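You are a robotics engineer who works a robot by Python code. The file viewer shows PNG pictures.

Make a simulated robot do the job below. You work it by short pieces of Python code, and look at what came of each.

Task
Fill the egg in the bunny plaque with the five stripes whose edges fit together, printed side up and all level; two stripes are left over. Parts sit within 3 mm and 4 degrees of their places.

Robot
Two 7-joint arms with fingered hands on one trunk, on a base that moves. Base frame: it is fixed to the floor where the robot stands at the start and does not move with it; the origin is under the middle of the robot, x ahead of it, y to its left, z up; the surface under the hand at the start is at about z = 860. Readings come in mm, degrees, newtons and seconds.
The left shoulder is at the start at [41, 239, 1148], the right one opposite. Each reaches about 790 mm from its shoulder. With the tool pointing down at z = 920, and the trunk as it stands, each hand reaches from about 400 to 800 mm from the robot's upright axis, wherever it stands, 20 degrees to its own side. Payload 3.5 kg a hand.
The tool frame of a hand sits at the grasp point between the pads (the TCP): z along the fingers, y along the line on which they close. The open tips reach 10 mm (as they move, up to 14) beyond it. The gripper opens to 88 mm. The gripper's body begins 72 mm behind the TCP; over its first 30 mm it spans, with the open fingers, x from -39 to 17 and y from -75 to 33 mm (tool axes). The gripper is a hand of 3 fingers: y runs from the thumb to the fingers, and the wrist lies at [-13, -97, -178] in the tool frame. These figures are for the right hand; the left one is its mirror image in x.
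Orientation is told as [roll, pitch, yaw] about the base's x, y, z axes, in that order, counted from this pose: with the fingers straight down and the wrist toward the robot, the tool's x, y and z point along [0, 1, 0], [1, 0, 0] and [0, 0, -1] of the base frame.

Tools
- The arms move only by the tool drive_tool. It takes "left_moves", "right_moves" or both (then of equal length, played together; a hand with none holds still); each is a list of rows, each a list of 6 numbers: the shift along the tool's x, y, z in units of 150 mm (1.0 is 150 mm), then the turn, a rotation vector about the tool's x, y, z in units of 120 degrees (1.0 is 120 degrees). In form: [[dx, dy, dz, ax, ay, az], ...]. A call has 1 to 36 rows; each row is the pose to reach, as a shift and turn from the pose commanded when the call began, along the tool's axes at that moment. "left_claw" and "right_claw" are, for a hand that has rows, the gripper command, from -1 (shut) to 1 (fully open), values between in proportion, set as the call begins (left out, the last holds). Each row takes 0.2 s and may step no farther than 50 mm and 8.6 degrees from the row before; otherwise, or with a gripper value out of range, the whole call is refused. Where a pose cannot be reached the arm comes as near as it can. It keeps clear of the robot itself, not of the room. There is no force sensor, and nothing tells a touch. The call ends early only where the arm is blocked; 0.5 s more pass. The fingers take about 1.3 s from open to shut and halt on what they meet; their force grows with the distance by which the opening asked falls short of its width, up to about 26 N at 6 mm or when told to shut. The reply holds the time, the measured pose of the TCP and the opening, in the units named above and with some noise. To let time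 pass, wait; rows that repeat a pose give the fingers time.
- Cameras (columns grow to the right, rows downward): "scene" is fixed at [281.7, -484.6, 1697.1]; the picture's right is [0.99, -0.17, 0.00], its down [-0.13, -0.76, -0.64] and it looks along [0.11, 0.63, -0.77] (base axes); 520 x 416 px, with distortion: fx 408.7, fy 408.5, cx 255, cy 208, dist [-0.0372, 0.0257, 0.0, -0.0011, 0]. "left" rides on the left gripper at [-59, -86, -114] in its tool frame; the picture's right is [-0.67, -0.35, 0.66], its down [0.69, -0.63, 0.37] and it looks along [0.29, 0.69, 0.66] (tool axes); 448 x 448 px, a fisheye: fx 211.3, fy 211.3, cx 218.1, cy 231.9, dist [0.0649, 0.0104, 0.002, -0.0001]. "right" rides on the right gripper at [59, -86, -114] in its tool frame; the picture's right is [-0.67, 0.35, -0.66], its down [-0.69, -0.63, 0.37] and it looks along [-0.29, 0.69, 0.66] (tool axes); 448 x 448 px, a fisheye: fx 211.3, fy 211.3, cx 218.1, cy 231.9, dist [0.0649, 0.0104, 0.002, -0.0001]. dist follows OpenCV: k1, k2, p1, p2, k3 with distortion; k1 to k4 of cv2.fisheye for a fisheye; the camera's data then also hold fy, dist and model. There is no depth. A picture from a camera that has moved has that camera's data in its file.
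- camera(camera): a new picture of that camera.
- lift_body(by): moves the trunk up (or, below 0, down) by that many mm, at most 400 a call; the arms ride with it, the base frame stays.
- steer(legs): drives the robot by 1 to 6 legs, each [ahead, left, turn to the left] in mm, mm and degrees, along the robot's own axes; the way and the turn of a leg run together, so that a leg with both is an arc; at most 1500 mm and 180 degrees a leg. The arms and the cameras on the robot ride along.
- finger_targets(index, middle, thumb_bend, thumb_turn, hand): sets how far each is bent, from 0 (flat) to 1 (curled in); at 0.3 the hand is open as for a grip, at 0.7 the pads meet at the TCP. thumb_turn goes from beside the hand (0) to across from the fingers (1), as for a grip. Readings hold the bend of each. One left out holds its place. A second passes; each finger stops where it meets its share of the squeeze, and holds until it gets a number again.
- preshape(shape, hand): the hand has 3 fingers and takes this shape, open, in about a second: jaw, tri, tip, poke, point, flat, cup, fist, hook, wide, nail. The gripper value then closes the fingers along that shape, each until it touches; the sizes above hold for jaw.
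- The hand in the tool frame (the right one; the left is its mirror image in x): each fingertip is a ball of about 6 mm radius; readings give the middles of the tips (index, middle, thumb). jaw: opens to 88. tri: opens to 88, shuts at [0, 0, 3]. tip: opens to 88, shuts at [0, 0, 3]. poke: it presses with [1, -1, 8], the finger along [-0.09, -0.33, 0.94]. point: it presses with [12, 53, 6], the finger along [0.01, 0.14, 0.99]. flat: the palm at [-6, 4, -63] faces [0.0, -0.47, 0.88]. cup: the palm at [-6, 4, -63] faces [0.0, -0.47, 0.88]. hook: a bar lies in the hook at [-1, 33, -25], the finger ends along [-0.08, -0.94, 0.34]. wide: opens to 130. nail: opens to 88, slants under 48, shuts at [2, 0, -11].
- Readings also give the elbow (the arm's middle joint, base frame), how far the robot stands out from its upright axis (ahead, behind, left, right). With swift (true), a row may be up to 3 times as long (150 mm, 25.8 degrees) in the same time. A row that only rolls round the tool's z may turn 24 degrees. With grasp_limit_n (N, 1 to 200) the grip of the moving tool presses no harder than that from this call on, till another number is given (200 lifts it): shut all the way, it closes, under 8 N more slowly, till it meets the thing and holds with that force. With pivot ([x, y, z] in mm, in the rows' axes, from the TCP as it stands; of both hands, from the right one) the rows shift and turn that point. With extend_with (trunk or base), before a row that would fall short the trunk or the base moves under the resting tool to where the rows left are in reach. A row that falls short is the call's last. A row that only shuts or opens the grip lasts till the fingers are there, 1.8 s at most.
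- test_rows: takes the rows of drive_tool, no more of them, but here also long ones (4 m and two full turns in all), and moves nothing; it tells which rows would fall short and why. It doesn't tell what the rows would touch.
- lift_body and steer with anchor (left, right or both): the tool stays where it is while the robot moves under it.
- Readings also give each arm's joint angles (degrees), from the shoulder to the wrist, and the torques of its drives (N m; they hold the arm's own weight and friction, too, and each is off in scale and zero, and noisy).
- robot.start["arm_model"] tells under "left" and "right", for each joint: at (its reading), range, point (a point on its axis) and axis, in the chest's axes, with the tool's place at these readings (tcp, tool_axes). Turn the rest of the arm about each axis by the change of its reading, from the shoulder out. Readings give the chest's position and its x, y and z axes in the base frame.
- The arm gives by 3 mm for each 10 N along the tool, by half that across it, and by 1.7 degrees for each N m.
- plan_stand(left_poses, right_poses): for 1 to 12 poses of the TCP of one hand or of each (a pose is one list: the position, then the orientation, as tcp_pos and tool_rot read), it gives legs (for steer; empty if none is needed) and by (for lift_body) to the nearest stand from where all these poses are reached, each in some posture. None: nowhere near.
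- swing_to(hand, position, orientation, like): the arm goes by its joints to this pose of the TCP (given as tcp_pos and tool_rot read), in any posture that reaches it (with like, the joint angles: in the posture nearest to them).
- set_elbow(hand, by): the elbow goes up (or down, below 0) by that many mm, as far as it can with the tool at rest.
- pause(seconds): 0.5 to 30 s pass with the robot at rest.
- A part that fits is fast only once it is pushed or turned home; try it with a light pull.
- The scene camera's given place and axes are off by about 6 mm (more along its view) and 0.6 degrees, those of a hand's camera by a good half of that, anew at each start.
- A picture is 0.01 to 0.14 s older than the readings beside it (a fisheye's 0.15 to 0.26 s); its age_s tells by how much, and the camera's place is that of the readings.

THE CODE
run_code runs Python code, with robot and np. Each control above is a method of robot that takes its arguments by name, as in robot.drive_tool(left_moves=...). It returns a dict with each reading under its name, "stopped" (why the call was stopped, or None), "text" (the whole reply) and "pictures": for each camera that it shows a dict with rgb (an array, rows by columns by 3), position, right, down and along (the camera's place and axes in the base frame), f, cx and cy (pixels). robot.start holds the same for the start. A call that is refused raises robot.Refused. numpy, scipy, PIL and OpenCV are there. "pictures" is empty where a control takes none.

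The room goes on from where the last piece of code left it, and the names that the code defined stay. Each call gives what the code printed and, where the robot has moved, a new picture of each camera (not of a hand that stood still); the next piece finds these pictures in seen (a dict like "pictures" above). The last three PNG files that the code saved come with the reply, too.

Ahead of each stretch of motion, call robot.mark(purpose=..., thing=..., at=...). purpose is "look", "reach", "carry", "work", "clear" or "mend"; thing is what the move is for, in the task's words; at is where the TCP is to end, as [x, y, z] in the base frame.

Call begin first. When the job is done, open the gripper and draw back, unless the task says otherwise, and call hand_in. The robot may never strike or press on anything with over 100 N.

Request:
begin()

```text
The code runs in /workdir/runs/start0.
t: 0.0
left_tcp_pos: [309.4, 416.7, 1086.4]
left_tool_rot: [-0.1, 0.0, -0.1]
left_opening: 87.5
left_shape: jaw
left_bend: [0.3, 0.3, 0.3, 0.97]
left_fingertips: [[-4.8, 49.2, 1.5], [8.7, 49.6, 3.5], [0.5, -50.4, 0.5]]
left_joint angles: [-33.3, 77.6, 70.5, 134.7, 121.3, -99.6, 58.2]
left_joint torques: [1.08, 7.78, 4.45, 0.3, -0.13, 0.09, 0.05]
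left_elbow: [-21.2, 535.9, 1135.9]
right_tcp_pos: [411.7, -317.7, 1110.3]
right_tool_rot: [0.0, 0.2, -0.1]
right_opening: 87.3
right_shape: jaw
right_bend: [0.3, 0.3, 0.3, 0.97]
right_fingertips: [[5.2, 48.1, 1.8], [-9.9, 50.1, 3.5], [0.5, -49.7, 1.4]]
right_joint angles: [19.5, 114.1, 9.0, 128.7, -107.9, 75.8, -150.8]
right_joint torques: [5.6, 10.56, 3.64, -2.47, -0.32, -0.21, -0.1]
right_elbow: [92.7, -511.4, 1270.4]
trunk travel left (down, up): [-225.0, 230.0]
robot x, y, heading: [2.8, -1.4, 0.0]
stands out: [475.0, 230.0, 600.0, 587.0]
chest position: [14.4, 0.4, 1147.8]
chest axes: [[0.99, 0.0, -0.141], [0.0, 1.0, -0.0003], [0.141, 0.0003, 0.99]]
at 0 s; pictures: scene, right, left
```

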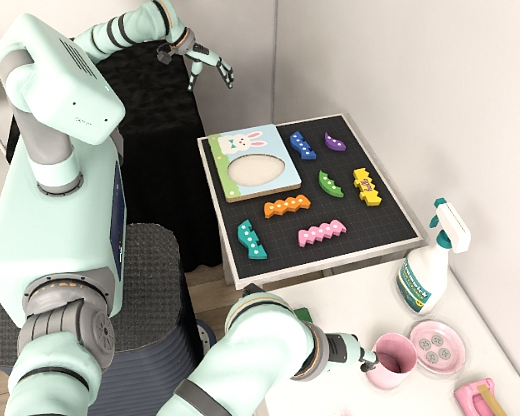

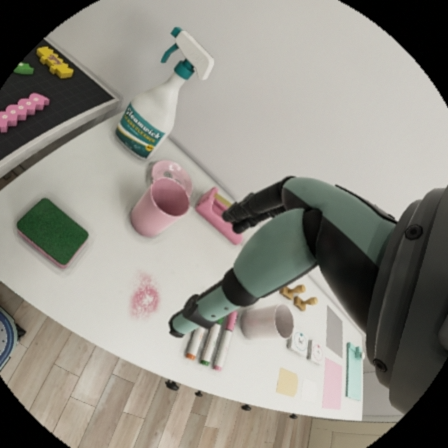

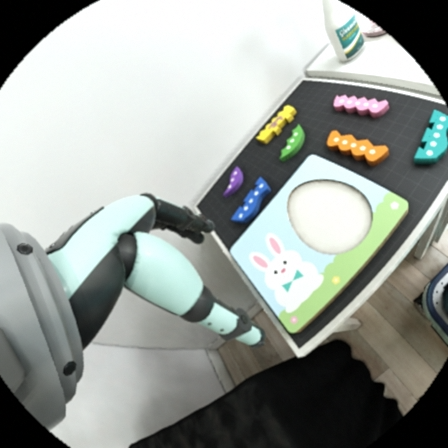

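```python
import numpy as np, cv2
from PIL import Image
S=robot.start
print(S.keys())
for k,v in S['pictures'].items():
    print(k,{a:(b if a!='rgb' else b.shape) for a,b in v.items()})
print(S['arm_model'])
def up(img,box,s,name):
    x0,y0,x1,y1=box
    im=cv2.resize(img[y0:y1,x0:x1],None,fx=s,fy=s,interpolation=cv2.INTER_CUBIC)
    Image.fromarray(im).save(name)
up(S['pictures']['scene']['rgb'],(190,105,430,295),5,'a.png')
up(S['pictures']['left']['rgb'],(190,60,448,360),4,'b.png')
```

```text
dict_keys(['stopped', 'text', 't', 'left_tcp_pos', 'left_tool_rot', 'left_opening', 'left_shape', 'left_bend', 'left_fingertips', 'left_joint angles', 'left_joint torques', 'left_elbow', 'right_tcp_pos', 'right_tool_rot', 'right_opening', 'right_shape', 'right_bend', 'right_fingertips', 'right_joint angles', 'right_joint torques', 'right_elbow', 'trunk travel left (down, up)', 'robot x, y, heading', 'stands out', 'chest position', 'chest axes', 'pictures', 'arm_model'])
scene {'position': array([ 281.7, -484.6, 1697.1]), 'right': array([ 0.9852, -0.1713,  0.    ]), 'down': array([-0.1322, -0.76  , -0.6364]), 'along': array([ 0.109 ,  0.627 , -0.7714]), 'f': 408.7, 'cx': 255.0, 'cy': 208.0, 'fy': 408.5, 'dist': array([-0.0372,  0.0257,  0.    , -0.0011,  0.    ]), 'model': 'radial', 'age_s': 0.034, 'rgb': (416, 520, 3)}
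right {'position': array([ 325.9, -258.8, 1223.7]), 'right': array([ 0.3495, -0.6707,  0.6542]), 'down': array([-0.6294, -0.6853, -0.3663]), 'along': array([ 0.694 , -0.2838, -0.6616]), 'f': 211.3, 'cx': 218.1, 'cy': 231.9, 'fy': 211.3, 'dist': array([ 0.0649,  0.0104,  0.002 , -0.0001]), 'model': 'fisheye', 'age_s': 0.255, 'rgb': (448, 448, 3)}
left {'position': array([ 223.6,  356.6, 1200.3]), 'right': array([-0.3484, -0.6696, -0.656 ]), 'down': array([-0.6285,  0.686 , -0.3664]), 'along': array([ 0.6954,  0.2847, -0.6598]), 'f': 211.3, 'cx': 218.1, 'cy': 231.9, 'fy': 211.3, 'dist': array([ 0.0649,  0.0104,  0.002 , -0.0001]), 'model': 'fisheye', 'age_s': 0.174, 'rgb': (448, 448, 3)}
{'left': {'at': [-33.29, 77.6, 70.45, 134.75, 121.26, -99.64, 58.21], 'range': [[-66.0, 170.0], [-23.0, 147.0], [-147.0, 147.0], [2.0, 144.0], [-164.0, 164.0], [-164.0, 164.0], [-172.0, 172.0]], 'point': [[38.4, 172.7, 1.1], [27.4, 239.1, 4.2], [3.0, 325.2, -8.2], [-33.1, 534.6, -19.3], [41.0, 518.0, 39.4], [178.6, 428.5, 143.4], [217.6, 428.5, 104.6]], 'axis': [[0.0004, -0.9553, -0.2958], [0.8366, 0.1624, -0.5233], [0.2709, -0.9528, 0.1373], [0.629, 0.0672, -0.7745], [-0.7082, 0.4604, -0.5352], [-0.8742, -0.4551, -0.1693], [-0.7089, 0.0002, 0.7053]], 'slides': [False, False, False, False, False, False, False], 'tcp': [299.7, 415.8, -18.9], 'tool_axes': [[0.001, 1.0, 0.0007], [0.9899, -0.0011, 0.1417], [0.1417, 0.0006, -0.9899]]}, 'right': {'at': [19.5, 114.15, 8.98, 128.68, -107.88, 75.82, -150.76], 'range': [[-66.0, 170.0], [-23.0, 147.0], [-147.0, 147.0], [2.0, 144.0], [-164.0, 164.0], [-164.0, 164.0], [-172.0, 172.0]], 'point': [[38.4, -173.3, 1.0], [45.0, -240.4, 2.1], [41.3, -323.0, 38.4], [58.1, -511.2, 136.2], [138.1, -465.4, 162.5], [276.5, -330.2, 181.9], [315.4, -330.2, 143.1]],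 'axis': [[-0.0003, -0.9554, 0.2953], [-0.9423, -0.0986, -0.3201], [-0.0409, -0.9146, 0.4022], [-0.4754, 0.3719, 0.7973], [0.7117, 0.6954, 0.1], [0.056, 0.7558, -0.6525], [0.7087, 0.0002, -0.7056]], 'slides': [False, False, False, False, False, False, False], 'tcp': [397.5, -317.5, 19.6], 'tool_axes': [[0.0, 1.0, 0.0002], [0.99, 0.0, 0.1413], [0.1413, 0.0002, -0.99]]}}
at 0 s; pictures: a.png, b.png
```

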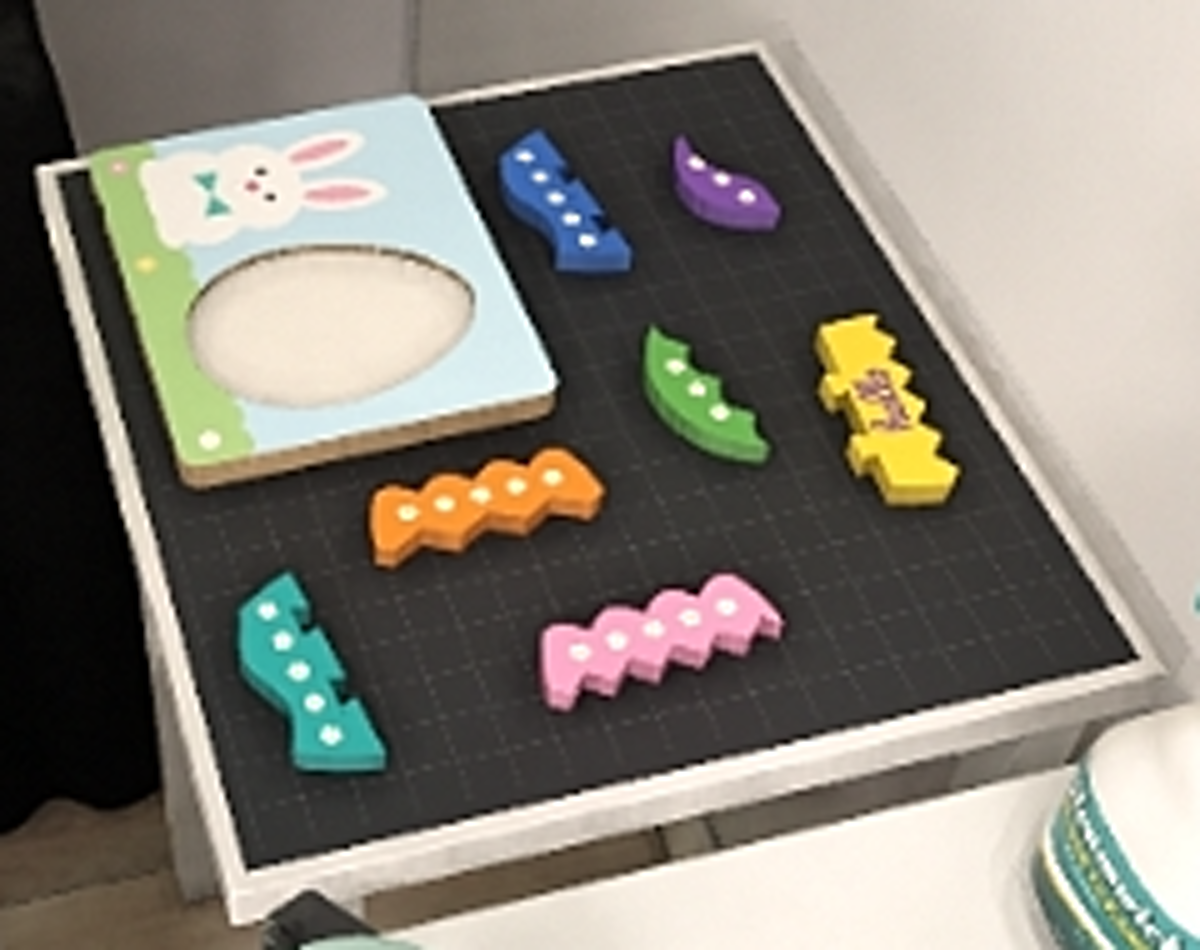

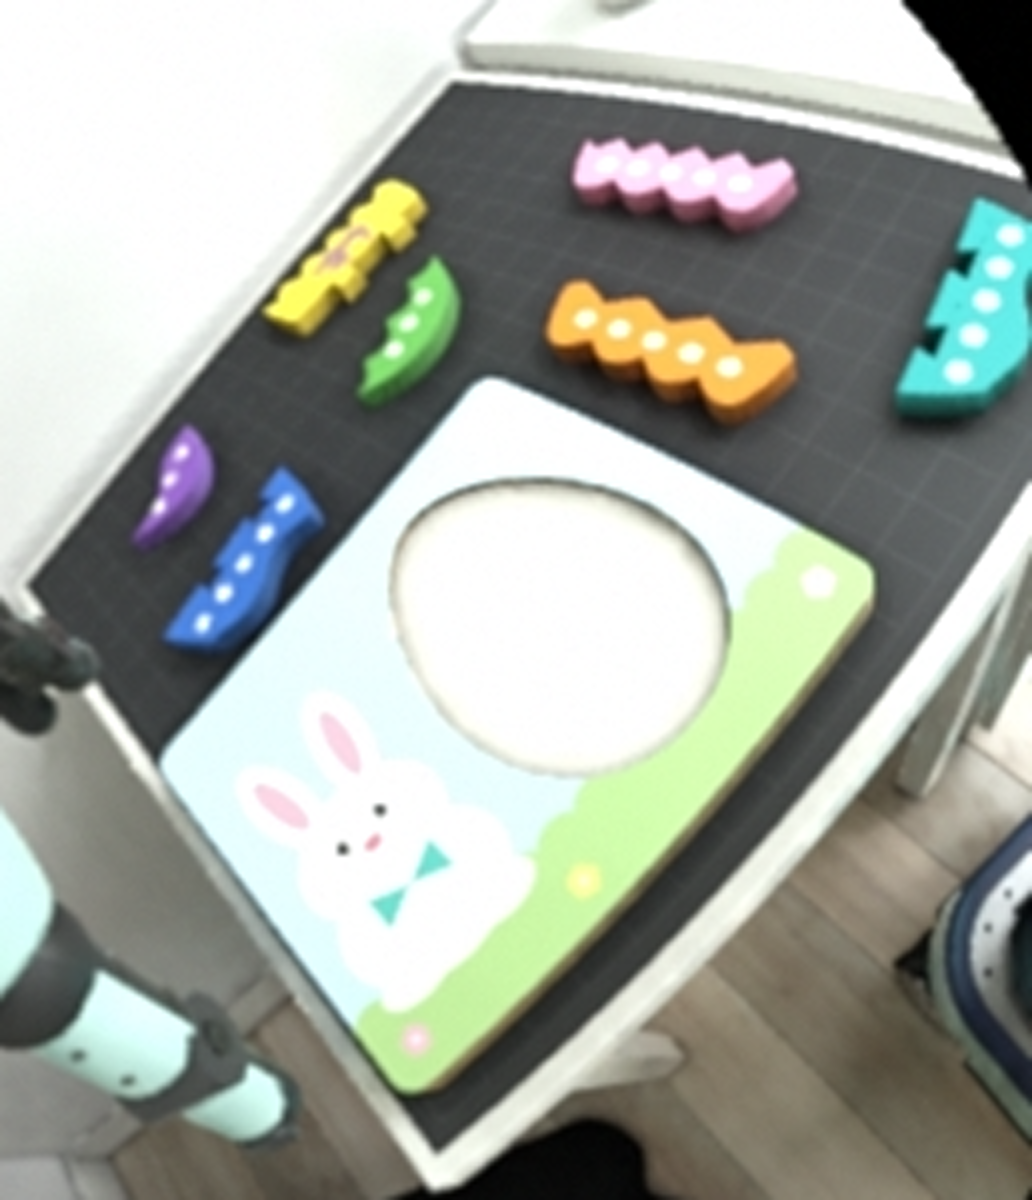

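```python
def proj(c,P):
    P=np.asarray(P,float); d=P-c['position']
    R=np.array([c['right'],c['down'],c['along']])
    q=d@R.T
    if c['model']=='fisheye':
        r=np.hypot(q[...,0],q[...,1]); th=np.arctan2(r,q[...,2]); k=c['dist']
        td=th*(1+k[0]*th**2+k[1]*th**4+k[2]*th**6+k[3]*th**8)
        s=td/np.maximum(r,1e-9)
        return np.stack([c['f']*q[...,0]*s+c['cx'],c['fy']*q[...,1]*s+c['cy']],-1)
    x=q[...,0]/q[...,2]; y=q[...,1]/q[...,2]; k1,k2,p1,p2,k3=c['dist']; r2=x*x+y*y
    f=1+k1*r2+k2*r2**2+k3*r2**3
    xd=x*f+2*p1*x*y+p2*(r2+2*x*x); yd=y*f+p1*(r2+2*y*y)+2*p2*x*y
    return np.stack([c['f']*xd+c['cx'],c['fy']*yd+c['cy']],-1)
def ray(c,uv):
    uv=np.asarray(uv,float)
    xd=(uv[...,0]-c['cx'])/c['f']; yd=(uv[...,1]-c['cy'])/c['fy']
    if c['model']=='fisheye':
        td=np.hypot(xd,yd); th=td.copy(); k=c['dist']
        for i in range(20):
            th=th-(th*(1+k[0]*th**2+k[1]*th**4+k[2]*th**6+k[3]*th**8)-td)/(1+3*k[0]*th**2+5*k[1]*th**4+7*k[2]*th**6+9*k[3]*th**8)
        s=np.sin(th)/np.maximum(td,1e-9)
        q=np.stack([xd*s,yd*s,np.cos(th)],-1)
    else:
        k1,k2,p1,p2,k3=c['dist']; x=xd.copy(); y=yd.copy()
        for i in range(20):
            r2=x*x+y*y; f=1+k1*r2+k2*r2**2+k3*r2**3
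            x=(xd-2*p1*x*y-p2*(r2+2*x*x))/f; y=(yd-p1*(r2+2*y*y)-2*p2*x*y)/f
        q=np.stack([x,y,np.ones_like(x)],-1); q/=np.linalg.norm(q,axis=-1,keepdims=True)
    R=np.array([c['right'],c['down'],c['along']])
    return q@np.linalg.inv(R).T
def onz(c,uv,z):
    d=ray(c,uv); t=(z-c['position'][2])/d[...,2]
    return c['position']+d*t[...,None]
def tri(cs,uvs):
    A=np.zeros((3,3)); b=np.zeros(3)
    for c,uv in zip(cs,uvs):
        d=ray(c,uv); d/=np.linalg.norm(d); M=np.eye(3)-np.outer(d,d); A+=M; b+=M@c['position']
    P=np.linalg.solve(A,b)
    return P,[np.round(proj(c,P)-uv,2) for c,uv in zip(cs,uvs)]
def ortho(c,z,xr,yr,s=3):
    # up = +x, left = +y
    xs=np.arange(xr[1],xr[0],-1/s); ys=np.arange(yr[1],yr[0],-1/s)
    X,Y=np.meshgrid(xs,ys,indexing='ij')
    uv=proj(c,np.stack([X,Y,np.full_like(X,z)],-1)).astype(np.float32)
    return np.clip(cv2.remap(c['rgb'].astype(np.float32),uv[...,0],uv[...,1],cv2.INTER_CUBIC),0,255).astype(np.uint8)
def grid(im,xr,yr,s,step=20):
    im=im.copy()
    for x in range(int(np.ceil(xr[0]/step)*step),int(xr[1])+1,step):
        r=int(round((xr[1]-x)*s)); cv2.line(im,(0,r),(10,r),(255,0,0),1); cv2.putText(im,str(x),(12,r+4),0,0.4,(255,60,60),1)
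    for y in range(int(np.ceil(yr[0]/step)*step),int(yr[1])+1,step):
        r=int(round((yr[1]-y)*s)); cv2.line(im,(r,0),(r,10),(255,0,0),1); cv2.putText(im,str(y),(r-12,22),0,0.4,(255,60,60),1)
    return im
def avgpic(name,n=8):
    ps=[robot.camera(camera=name)['pictures'][name] for i in range(n)]
    c=dict(ps[0]); c['rgb']=np.mean([p['rgb'].astype(np.float32) for p in ps],0)
    for k in ['position','right','down','along']: c[k]=np.mean([p[k] for p in ps],0)
    return c
sc0=avgpic('scene'); l0=avgpic('left'); r0=avgpic('right')
print(l0['position'],sc0['position'])
pts={'nose':((252,187),(373,842)),'flowerW':((209,440),(819,581)),'flowerY':((146,264),(583,880)),'flowerP':((118,167),(415,1040)),
'or1':((408,513),(729,367)),'or5':((553,477),(585,318)),'pk1':((581,652),(740,183)),'pk5':((726,607),(607,165)),'bl1':((525,157),(203,623)),'bl5':((587,240),(285,502)),
'te1':((266,610),(958,372)),'mat1':((757,52),(32,585)),'mat2':((1138,657),(453,82)),'mat3':((56,173),(440,1155))}
for k,(a,b) in pts.items():
    a=(np.array(a)+.5)/5-.5+(190,105); b=(np.array(b)+.5)/4-.5+(190,60)
    P,e=tri([sc0,l0],[a,b]); print(k,P.round(1),e)
```

```text
[ 223.6  356.6 1200.3] [ 281.7 -484.6 1697.1]
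nose [389.2 427.5 884.8] [array([-1.98,  1.76]), array([-4.04, -2.34])]
flowerW [336.8 232.2 889. ] [array([-2.34,  1.11]), array([-4.02, -2.46])]
flowerY [318.8 370.4 889.4] [array([-2.41,  1.22]), array([-4.24, -3.26])]
flowerP [311.6 455.7 889.4] [array([-2.41,  1.35]), array([-4.17, -3.5 ])]
or1 [432.6 169.9 881.5] [array([-2.04,  1.44]), array([-3.35, -1.58])]
or5 [513.1 180.6 880.7] [array([-1.77,  1.67]), array([-2.97, -1.24])]
pk1 [499.4  68.7 881.4] [array([-1.93,  1.51]), array([-2.79, -1.12])]
pk5 [578.7  83.3 880.5] [array([-1.58,  1.56]), array([-2.33, -0.87])]
bl1 [560.1 434.6 876. ] [array([-1.18,  1.98]), array([-2.92, -0.99])]
bl5 [577.9 354.8 878.5] [array([-1.25,  1.88]), array([-2.75, -0.97])]
te1 [350.7 120.8 883.3] [array([-2.18,  0.99]), array([-3.4 , -1.73])]
mat1 [741.1 529.4 856.6] [array([-0.93,  2.57]), array([-2.79, -0.61])]
mat2 [779.9  27.6 864.8] [array([-1.36,  1.74]), array([-1.75, -0.57])]
mat3 [273.5 474.7 875.5] [array([-2.82,  1.03]), array([-4.02, -4.43])]
at 0 s; pictures: none, as the robot has not moved
```

```python
xr=(270,790); yr=(0,540)
Image.fromarray(grid(ortho(sc0,878,xr,yr,2.2),xr,yr,2.2,50)).save('a.png')
Image.fromarray(grid(ortho(l0,878,xr,yr,2.2),xr,yr,2.2,50)).save('b.png')
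```

```text
at 0 s; pictures: a.png, b.png
```

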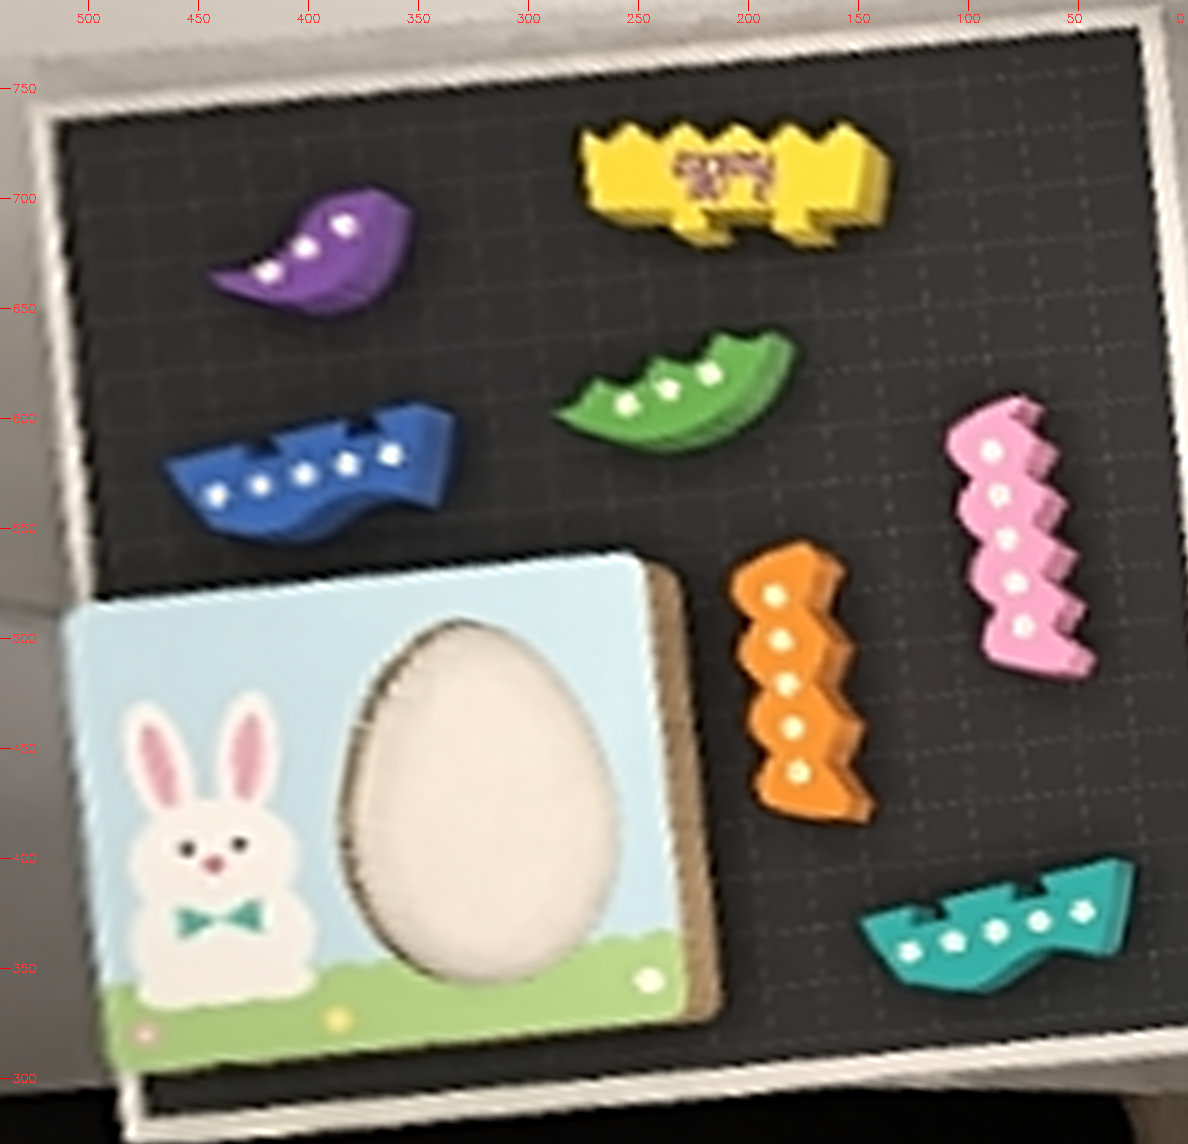

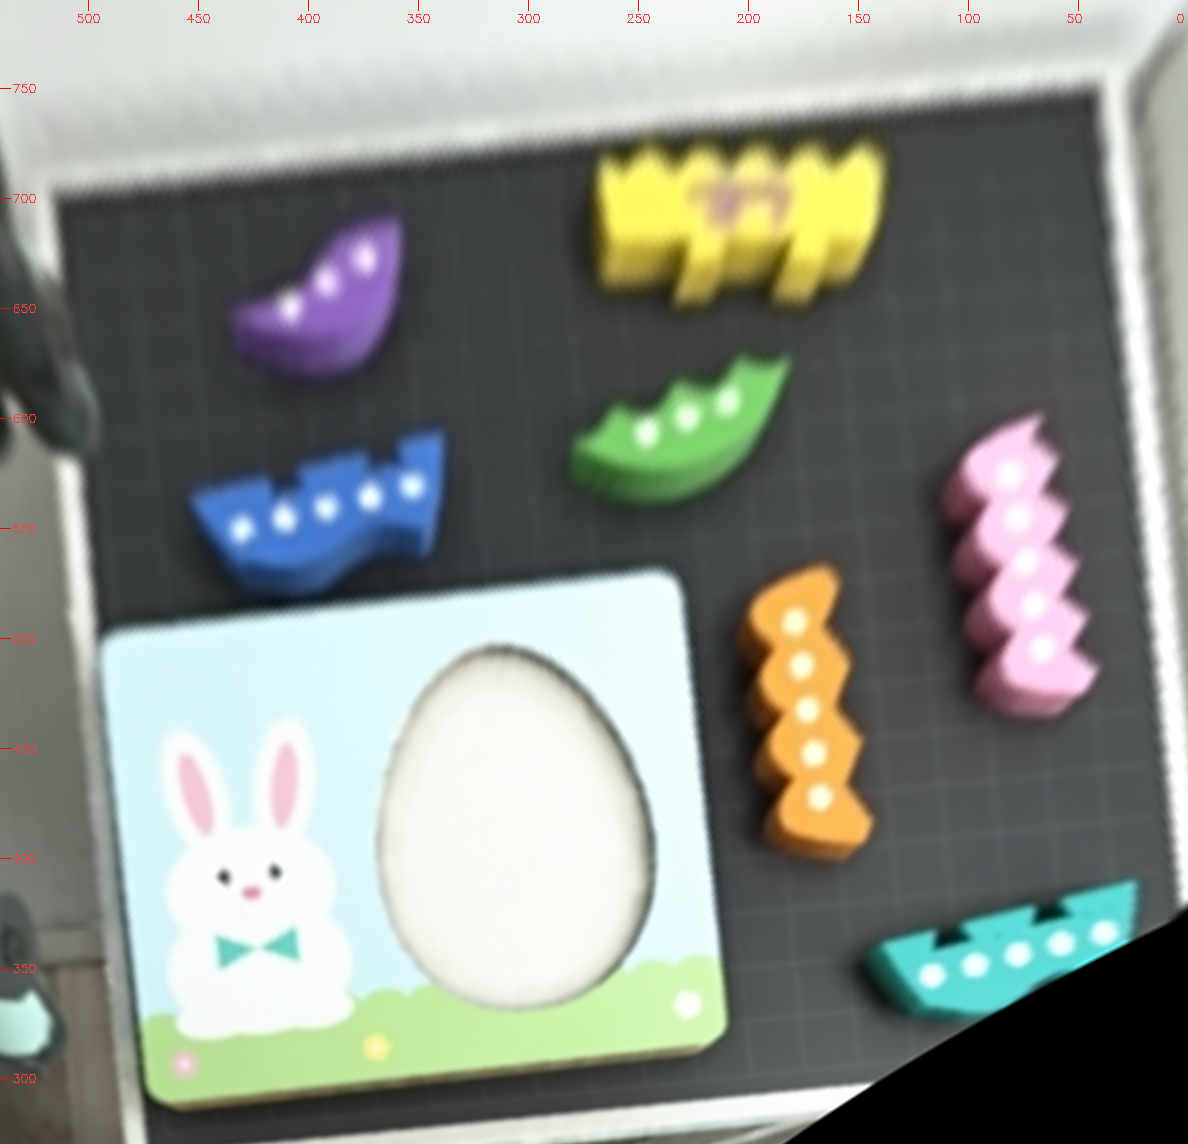

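```python
from scipy.spatial.transform import Rotation as Rot
from scipy.optimize import least_squares
R0=np.array([[0,1,0],[1,0,0],[0,0,-1]],float).T
def rpy2R(r): return Rot.from_euler('xyz',r,degrees=True).as_matrix()@R0
def R2rpy(R): return Rot.from_matrix(R@R0.T).as_euler('xyz',degrees=True)
AM=S['arm_model']
def fk(side,q,chest_p,chest_R,full=False):
    m=AM[side]; R=np.eye(3); t=np.zeros(3); pts=[]
    for i in range(7):
        a=np.array(m['axis'][i]); a=a/np.linalg.norm(a); p=np.array(m['point'][i])
        pts.append(chest_p+chest_R@(R@p+t))
        Ri=Rot.from_rotvec(a*np.radians(q[i]-m['at'][i])).as_matrix()
        t=t+R@(p-Ri@p); R=R@Ri
    P=chest_p+chest_R@(R@np.array(m['tcp'])+t); Rt=chest_R@R@np.array(m['tool_axes']).T
    return (P,Rt,np.array(pts)) if full else (P,Rt)
cp=np.array(S['chest position']); cR=np.array(S['chest axes']).T
print(fk('left',S['left_joint angles'],cp,cR,True))
def ik(side,P,R,q0,cp=cp,cR=cR,w=0.002):
    rg=np.array(AM[side]['range'])
    def f(q):
        p,r=fk(side,q,cp,cR)
        return np.r_[p-P,200*Rot.from_matrix(r@R.T).as_rotvec(),w*(q-q0)]
    s=least_squares(f,np.clip(q0,rg[:,0]+2,rg[:,1]-2),bounds=(rg[:,0]+1,rg[:,1]-1),max_nfev=80)
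    return s.x,np.linalg.norm(s.fun[:6])
def rows_to(P0,Rc,poses):
    out=[]
    for P,R in poses:
        out.append(list(np.r_[Rc.T@(np.array(P)-P0)/150,np.degrees(Rot.from_matrix(Rc.T@R).as_rotvec())/120]))
    return out
P0=np.array(S['left_tcp_pos']); Rc=rpy2R(S['left_tool_rot'])
for name,P in [('egg',[430,305,890]),('yellow',[700,205,880]),('blue',[565,395,880]),('purple',[665,395,880])]:
    for sg in (1,-1):
        poses=[(P,rpy2R([0,0,sg*y])) for y in range(0,211,15)]
        r=robot.test_rows(left_moves=rows_to(P0,Rc,poses))
        print(name,sg,r['text'])
```

```text
(array([ 308.53677681,  416.2374893 , 1087.01725928]), array([[ 6.76685073e-04,  9.99980299e-01,  1.42743553e-03],
       [ 1.00000010e+00, -6.43876805e-04, -9.44481760e-04],
       [-9.95347549e-04,  1.42874668e-03, -9.99979707e-01]]), array([[  52.5711    ,  173.10033   , 1143.42279   ],
       [  42.11557623,  239.50069282, 1148.02509187],
       [  16.20530232,  325.59571337, 1139.16860237],
       [ -21.12344337,  534.98882097, 1133.23613783],
       [  60.49236672,  518.4875755 , 1180.96819827],
       [ 211.39879665,  429.16792955, 1264.67960872],
       [ 244.56962582,  429.11517425, 1220.79252844]]))
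egg 1 left hand would fall short: row 8, 9, 10, 11, 12, 13 (row 8: the arm would meet the robot's body; short by 0.0 mm and 12.0 degrees; another posture of the arm reaches the last pose; with extend_with the robot looks for a place from which the rows are in reach)
left fingertips at the last pose, as now bent (base frame): [[384.0, 285.0, 888.0], [390.0, 272.0, 887.0], [472.0, 330.0, 889.0]]
egg -1 left hand would fall short: row 14, 15 (row 14: joint 7 at its end (1 is at the shoulder); short by 1.0 mm and 108.0 degrees; another posture of the arm reaches the last pose; with extend_with the robot looks for a place from which the rows are in reach)
left fingertips at the last pose, as now bent (base frame): [[389.0, 334.0, 888.0], [381.0, 322.0, 887.0], [472.0, 280.0, 889.0]]
yellow 1 left hand would fall short: row 6, 7, 8, 9, 10, 11, 12, 13, 14, 15 (row 6: the arm is stretched; short by 1.0 mm and 11.0 degrees; no clear posture reaches the last pose from here; it does with the base 100.0 mm ahead and 0.0 to the left and the trunk moved by -150.0; with extend_with the robot looks for a place from which the rows are in reach)
left fingertips at the last pose, as now bent (base frame): [[654.0, 185.0, 878.0], [660.0, 172.0, 877.0], [742.0, 230.0, 879.0]]
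yellow -1 left hand would fall short: row 5, 6, 7, 8, 9, 10, 11, 12, 13, 14, 15 (row 5: the arm is stretched; short by 0.0 mm and 6.0 degrees; no clear posture reaches the last pose from here; it does with the base 100.0 mm ahead and 0.0 to the left and the trunk moved by -150.0; with extend_with the robot looks for a place from which the rows are in reach)
left fingertips at the last pose, as now bent (base frame): [[659.0, 234.0, 878.0], [651.0, 222.0, 877.0], [742.0, 180.0, 879.0]]
blue 1 left hand would fall short: row 12, 13, 14, 15 (row 12: joint 7 at its end (1 is at the shoulder); short by 1.0 mm and 15.0 degrees; the last pose is in reach with the trunk moved by -200.0 mm; with extend_with the robot looks for a place from which the rows are in reach)
left fingertips at the last pose, as now bent (base frame): [[519.0, 375.0, 878.0], [525.0, 362.0, 877.0], [607.0, 420.0, 879.0]]
blue -1 left hand would fall short: row 9, 10, 11, 12, 13, 14, 15 (row 9: the arm is stretched; short by 1.0 mm and 16.0 degrees; another posture of the arm reaches the last pose; with extend_with the robot looks for a place from which the rows are in reach)
left fingertips at the last pose, as now bent (base frame): [[524.0, 424.0, 878.0], [516.0, 412.0, 877.0], [607.0, 370.0, 879.0]]
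purple 1 left hand would fall short: row 8, 9, 10, 11, 12, 13, 14, 15 (row 8: the arm is stretched; short by 1.0 mm and 15.0 degrees; no clear posture reaches the last pose from here; it does with the base 200.0 mm ahead and 0.0 to the left; with extend_with the robot looks for a place from which the rows are in reach)
left fingertips at the last pose, as now bent (base frame): [[619.0, 375.0, 878.0], [625.0, 362.0, 877.0], [707.0, 420.0, 879.0]]
purple -1 left hand would fall short: row 5, 6, 7, 8, 9, 10, 11, 12, 13, 14, 15 (row 5: the arm is stretched; short by 1.0 mm and 15.0 degrees; no clear posture reaches the last pose from here; it does with the base 100.0 mm ahead and 0.0 to the left and the trunk moved by -150.0; with extend_with the robot looks for a place from which the rows are in reach)
left fingertips at the last pose, as now bent (base frame): [[624.0, 424.0, 878.0], [616.0, 412.0, 877.0], [707.0, 370.0, 879.0]]
at 0 s; pictures: scene
```

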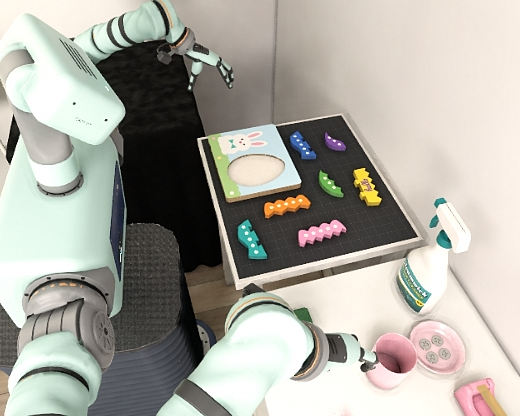

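```python
q0=np.array(S['left_joint angles'])
def path_ik(poses,q,cp=cp,cR=cR,side='left',pr=True):
    for P,y in poses:
        q,e=ik(side,np.array(P,float),rpy2R([0,0,y]),q,cp,cR,w=0.01)
        pts=fk(side,q,cp,cR,True)[2]
        if pr: print(np.round(P),y,q.round(0),round(e,1),'elbow',pts[3].round(0),'wrist',pts[5].round(0))
    return q
for nm,Pp,yp,Pq in [('purple',(665,395,880),33,(490,312,885)),('yellow',(705,205,880),0,(430,305,885))]:
    print(nm)
    q=path_ik([((450,330,980),yp),(Pp,yp)],q0)
    n=8
    path_ik([(np.array(Pp)+(np.array(Pq)-Pp)*min(1,1.5*i/n)+(0,0,50*(i<n)),yp+(-174-yp)*i/n) for i in range(1,n+1)],q)
    poses=[(Pp,rpy2R([0,0,yp]))]+[(np.array(Pp)+(np.array(Pq)-Pp)*min(1,1.5*i/n)+(0,0,50*(i<n)),rpy2R([0,0,yp+(-174-yp)*i/n])) for i in range(1,n+1)]
    print(robot.test_rows(left_moves=rows_to(P0,Rc,poses))['text'])
# wall corner
for uv in [(274,5),(274,60),(272,120)]:
    print([onz(sc0,np.array(uv),z).round(0) for z in (1000,800,600,400)])
xr=(-200,1000); yr=(-500,1000)
Image.fromarray(grid(ortho(sc0,865,xr,yr,.7),xr,yr,.7,100)).save('a.png')
up(S['pictures']['left']['rgb'],(0,0,448,448),2.5,'b.png')
```

```text
purple
[450 330 980] 33 [-60. 129.  62. 124.  86. -81. 125.] 0.0 elbow [ 179.  479. 1270.] wrist [ 362.  288. 1158.]
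[665 395 880] 33 [-65. 146.  43.  85.  75. -32. 104.] 94.4 elbow [ 246.  430. 1258.] wrist [ 479.  387. 1095.]
[632. 379. 931.] 7.125 [-65. 146.  46.  81.  95. -25.  58.] 36.3 elbow [ 247.  429. 1259.] wrist [ 493.  389. 1117.]
[599. 364. 932.] -18.75 [-65. 146.  43.  79. 148. -21. -15.] 15.4 elbow [ 246.  429. 1258.] wrist [ 493.  407. 1113.]
[567. 348. 933.] -44.625 [-65. 144.  46.  81. 163. -33. -45.] 22.2 elbow [ 240.  435. 1259.] wrist [ 490.  404. 1121.]
[534. 333. 934.] -70.5 [-65. 141.  51.  85. 163. -45. -60.] 39.8 elbow [ 229.  446. 1260.] wrist [ 480.  392. 1131.]
[501. 317. 935.] -96.375 [-65. 141.  54.  89. 163. -59. -74.] 51.4 elbow [ 228.  446. 1262.] wrist [ 475.  372. 1136.]
[490 312 935] -122.25 [-65. 144.  55.  88. 163. -72. -88.] 63.4 elbow [ 241.  433. 1263.] wrist [ 486.  346. 1139.]
[490 312 935] -148.125 [ -65.  146.   56.   87.  163.  -85. -106.] 69.4 elbow [ 248.  425. 1263.] wrist [ 492.  334. 1142.]
[490 312 885] -174.0 [ -65.  146.   51.   89.  161.  -86. -131.] 87.7 elbow [ 247.  427. 1261.] wrist [ 481.  345. 1115.]
left hand would fall short: row 8, 9 (row 8: joint 5 at its end (1 is at the shoulder); short by 1.0 mm and 13.0 degrees; another posture of the arm reaches the last pose; with extend_with the robot looks for a place from which the rows are in reach)
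left fingertips at the last pose, as now bent (base frame): [[440.0, 312.0, 883.0], [440.0, 298.0, 882.0], [538.0, 317.0, 884.0]]
yellow
[450 330 980] 0 [-59. 120.  59. 122.  81. -52.  77.] 0.0 elbow [ 137.  503. 1259.] wrist [ 353.  343. 1158.]
[705 205 880] 0 [-65. 146.  54.  96.  60. -22.  91.] 160.4 elbow [ 248.  426. 1262.] wrist [ 464.  311. 1112.]
[653. 224. 931.] -21.75 [-65. 146.  56.  93.  92. -17.  40.] 89.1 elbow [ 248.  425. 1263.] wrist [ 476.  314. 1128.]
[602. 242. 932.] -43.5 [-65. 146.  53.  90. 146. -20. -29.] 51.4 elbow [ 248.  426. 1262.] wrist [ 481.  334. 1122.]
[550. 261. 933.] -65.25 [-65. 146.  52.  88. 163. -36. -55.] 30.5 elbow [ 248.  426. 1262.] wrist [ 486.  342. 1125.]
[499. 280. 934.] -87.0 [-65. 142.  54.  91. 163. -51. -67.] 36.4 elbow [ 235.  439. 1262.] wrist [ 473.  348. 1130.]
[447. 299. 935.] -108.75 [-65. 138.  55.  97. 163. -65. -80.] 39.1 elbow [ 216.  457. 1261.] wrist [ 452.  359. 1130.]
[430 305 935] -130.5 [-65. 140.  56.  96. 163. -77. -91.] 44.2 elbow [ 224.  450. 1262.] wrist [ 456.  344. 1130.]
[430 305 935] -152.25 [ -65.  145.   56.   94.  163.  -88. -104.] 45.2 elbow [ 244.  430. 1263.] wrist [ 472.  318. 1128.]
[430 305 885] -174.0 [ -65.  146.   50.   94.  163.  -88. -127.] 55.3 elbow [ 247.  427. 1261.] wrist [ 464.  329. 1099.]
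left hand would fall short: row 8, 9 (row 8: joint 5 at its end (1 is at the shoulder); short by 1.0 mm and 11.0 degrees; another posture of the arm reaches the last pose; with extend_with the robot looks for a place from which the rows are in reach)
left fingertips at the last pose, as now bent (base frame): [[380.0, 305.0, 883.0], [380.0, 291.0, 882.0], [478.0, 310.0, 884.0]]
[array([ 623., 1055., 1000.]), array([ 721., 1496.,  800.]), array([ 819., 1938.,  600.]), array([ 917., 2380.,  400.])]
[array([ 544.,  672., 1000.]), array([ 620., 1004.,  800.]), array([ 695., 1336.,  600.]), array([ 770., 1668.,  400.])]
[array([ 478.,  377., 1000.]), array([534., 624., 800.]), array([591., 872., 600.]), array([ 647., 1119.,  400.])]
at 0 s; pictures: scene, a.png, b.png
```

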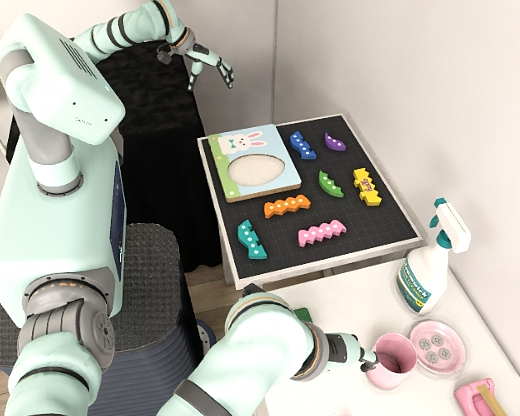

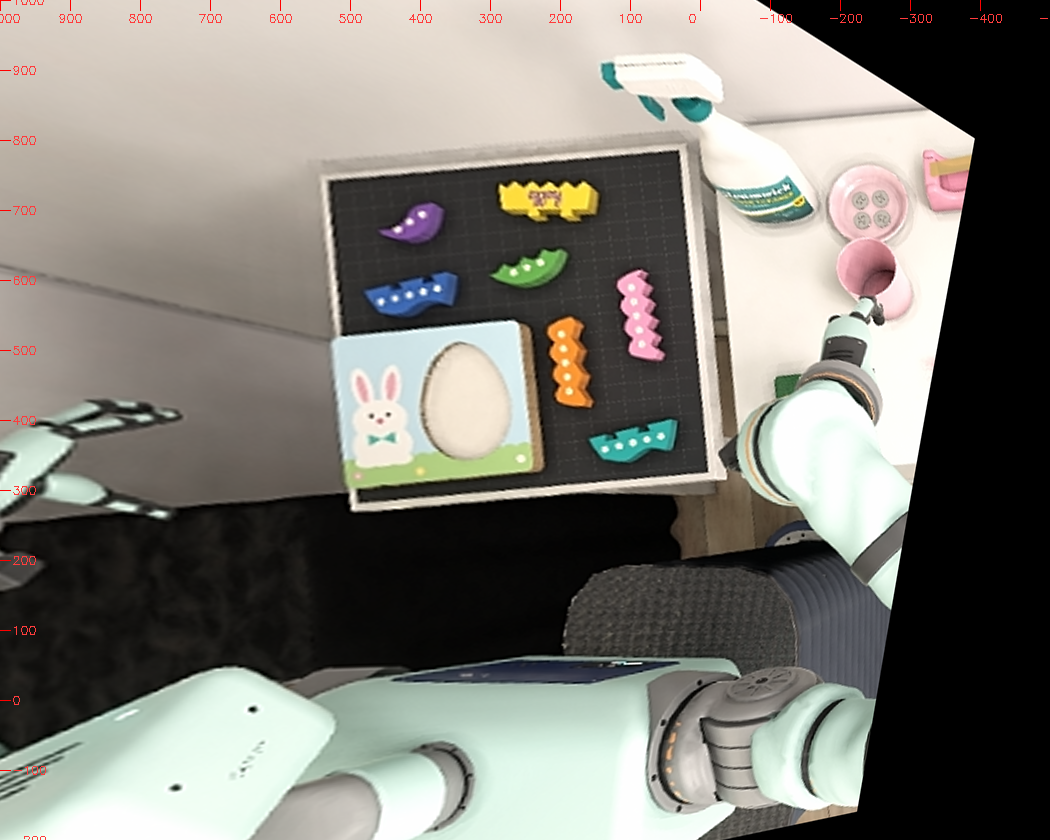

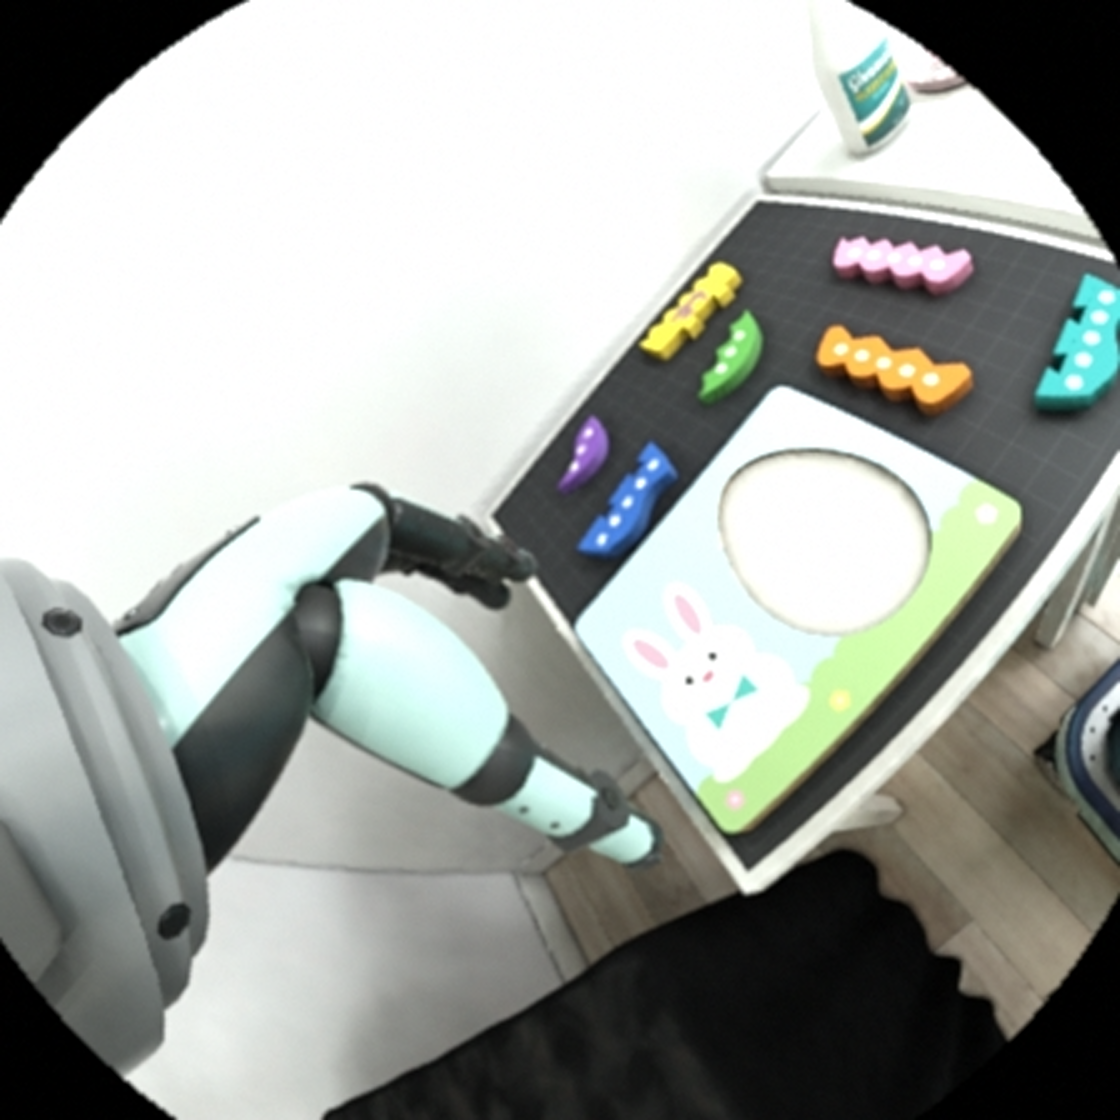

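```python
rng=np.random.default_rng(0)
def iks(side,P,y,n=30,cp=cp,cR=cR):
    rg=np.array(AM[side]['range']); out=[]
    for i in range(n):
        q=rng.uniform(rg[:,0]*.8,rg[:,1]*.8)
        q,e=ik(side,np.array(P,float),rpy2R([0,0,y]),q,cp,cR,w=0.0005)
        if e<1: out.append(q)
    return sorted(out,key=lambda q:(q[5]>0,q[0]))
import time
t0=time.time()
for P,y in [((705,205,880),0),((665,395,880),33),((430,305,885),-174),((490,312,885),-174)]:
    print(P,y)
    for q in iks('left',P,y,24):
        pts=fk('left',q,cp,cR,True)[2]; print('  ',q.round(0),pts[3].round(0))
print(time.time()-t0)
```

```text
(705, 205, 880) 0
   [ 62.  15.  -1.  56.  35. -85.  35.] [331. 259. 996.]
   [ 62.  11.   6.  56.  30. -85.  31.] [330. 246. 993.]
   [ 62.  11.   7.  56.  29. -85.  31.] [329. 242. 993.]
   [ 62.  20. -12.  56.  43. -83.  40.] [ 333.  282. 1006.]
   [ 66.  -1.  32.  56.   9. -84.  17.] [328. 191. 998.]
   [ 71.  36. -49.  57.  66. -70.  53.] [ 345.  333. 1063.]
   [ 85.  42. -83.  57.  82. -53.  59.] [ 357.  339. 1128.]
   [ 96. -12. 108.  57. -46. -58. -22.] [ 346.  111. 1106.]
   [ 108.   33. -140.   57.  123.  -23.   49.] [ 371.  273. 1211.]
   [ 75. -10.  61.  57. 124.  77. 137.] [ 332.  142. 1029.]
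   [  80.   41.  -72.   57. -135.   59. -154.] [ 353.  341. 1106.]
   [  84.   42.  -82.   57. -128.   54. -150.] [ 357.  340. 1124.]
   [  93.   42. -102.   57. -111.   44. -143.] [ 363.  327. 1161.]
   [  99.   40. -116.   57.  -99.   36. -140.] [ 367.  312. 1182.]
(665, 395, 880) 33
   [ 52.  32.  -2.  64.  37. -94.  63.] [298. 356. 989.]
   [ 53.  39. -14.  64.  46. -92.  70.] [ 295.  381. 1007.]
   [ 55.  42. -21.  64.  51. -90.  73.] [ 295.  392. 1019.]
   [ 60.  51. -40.  65.  61. -83.  80.] [ 297.  416. 1057.]
   [ 60.  51. -41.  65.  61. -83.  80.] [ 297.  417. 1058.]
   [ 62.  53. -44.  65.  63. -81.  81.] [ 297.  419. 1066.]
   [ 63.  54. -48.  65.  65. -80.  82.] [ 298.  421. 1072.]
   [ 65.  55. -52.  65.  66. -78.  83.] [ 299.  424. 1081.]
   [ 69.  58. -62.  65.  70. -74.  85.] [ 302.  427. 1101.]
   [ 71.  58. -65.  65.  71. -72.  85.] [ 304.  427. 1107.]
   [ 81.  -3.  86.  65. -38. -68.   6.] [ 351.  175. 1051.]
   [ 84.  60. -91.  65.  80. -61.  89.] [ 314.  420. 1153.]
   [  91.   60. -105.   65.   84.  -54.   90.] [ 321.  410. 1175.]
   [ 80.  -3.  85.  65. 105.  68. 149.] [ 351.  175. 1050.]
   [  81.   60.  -85.   65. -136.   63. -126.] [ 312.  423. 1143.]
   [ 81.  -3.  86.  65. 105.  68. 149.] [ 351.  175. 1051.]
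   [ 83.  -3.  89.  65. 104.  65. 148.] [ 354.  172. 1059.]
   [  91.   59. -106.   65. -123.   54. -118.] [ 322.  409. 1177.]
   [ 94.  -1. 111.  65.  95.  53. 146.] [ 365.  165. 1107.]
   [ 101.   56. -126.   65. -110.   43. -112.] [ 333.  386. 1206.]
(430, 305, 885) -174
   [  68.   63.  -66.   86.  162. -138.  -83.] [ 285.  448. 1112.]
   [  94.   65. -106.   86.  162. -109. -109.] [ 306.  426. 1197.]
   [  70.   64.  -68.   86. -120.  135.   -6.] [ 286.  448. 1119.]
   [  78.   65.  -81.   86. -108.  126.   -2.] [ 292.  445. 1146.]
   [  83.   66.  -88.   86. -103.  121.   -1.] [ 296.  441. 1161.]
   [  84.   66.  -90.   86. -101.  119.   -1.] [ 297.  440. 1166.]
   [ 85.  66. -92.  86. -99. 118.  -1.] [ 298.  438. 1170.]
   [  90.   65. -100.   86.  -93.  113.   -0.] [ 303.  432. 1185.]
   [  92.  -17.  103.   86.   17.  146. -110.] [ 332.   93. 1084.]
   [101. -14. 117.  86.  21. 131. -96.] [ 340.   93. 1122.]
   [108. -10. 128.  86.  21. 119. -86.] [ 346.  100. 1156.]
   [109.  -9. 131.  86.  21. 117. -83.] [ 348.  103. 1165.]
(490, 312, 885) -174
   [  78.   55.  -75.   65. -125.  141.  -22.] [ 323.  404. 1123.]
   [  81.   55.  -81.   65. -118.  136.  -19.] [ 326.  403. 1135.]
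   [  85.   56.  -90.   65. -108.  130.  -17.] [ 329.  399. 1150.]
   [  85.   56.  -90.   65. -108.  130.  -17.] [ 329.  399. 1151.]
   [  90.   -7.  100.   65.   13.  157. -107.] [ 355.  143. 1088.]
   [  91.   55. -102.   65.  -97.  123.  -15.] [ 334.  390. 1171.]
   [  92.   -7.  103.   65.   15.  153. -104.] [ 356.  143. 1093.]
   [  92.   -7.  103.   65.   15.  153. -104.] [ 356.  143. 1093.]
   [ 95.  -5. 110.  65.  17. 144. -95.] [ 359.  142. 1110.]
   [ 96.  -5. 111.  65.  17. 144. -95.] [ 359.  142. 1111.]
   [  96.   54. -111.   64.  -87.  117.  -15.] [ 338.  381. 1187.]
   [102.  -2. 125.  64.  16. 131. -83.] [ 364.  147. 1142.]
   [106.   2. 135.  64.  13. 122. -74.] [ 368.  156. 1166.]
   [ 110.   44. -146.   64.  -54.  103.  -22.] [ 355.  325. 1231.]
93.7383804321289
at 0 s; pictures: none, as the robot has not moved
```

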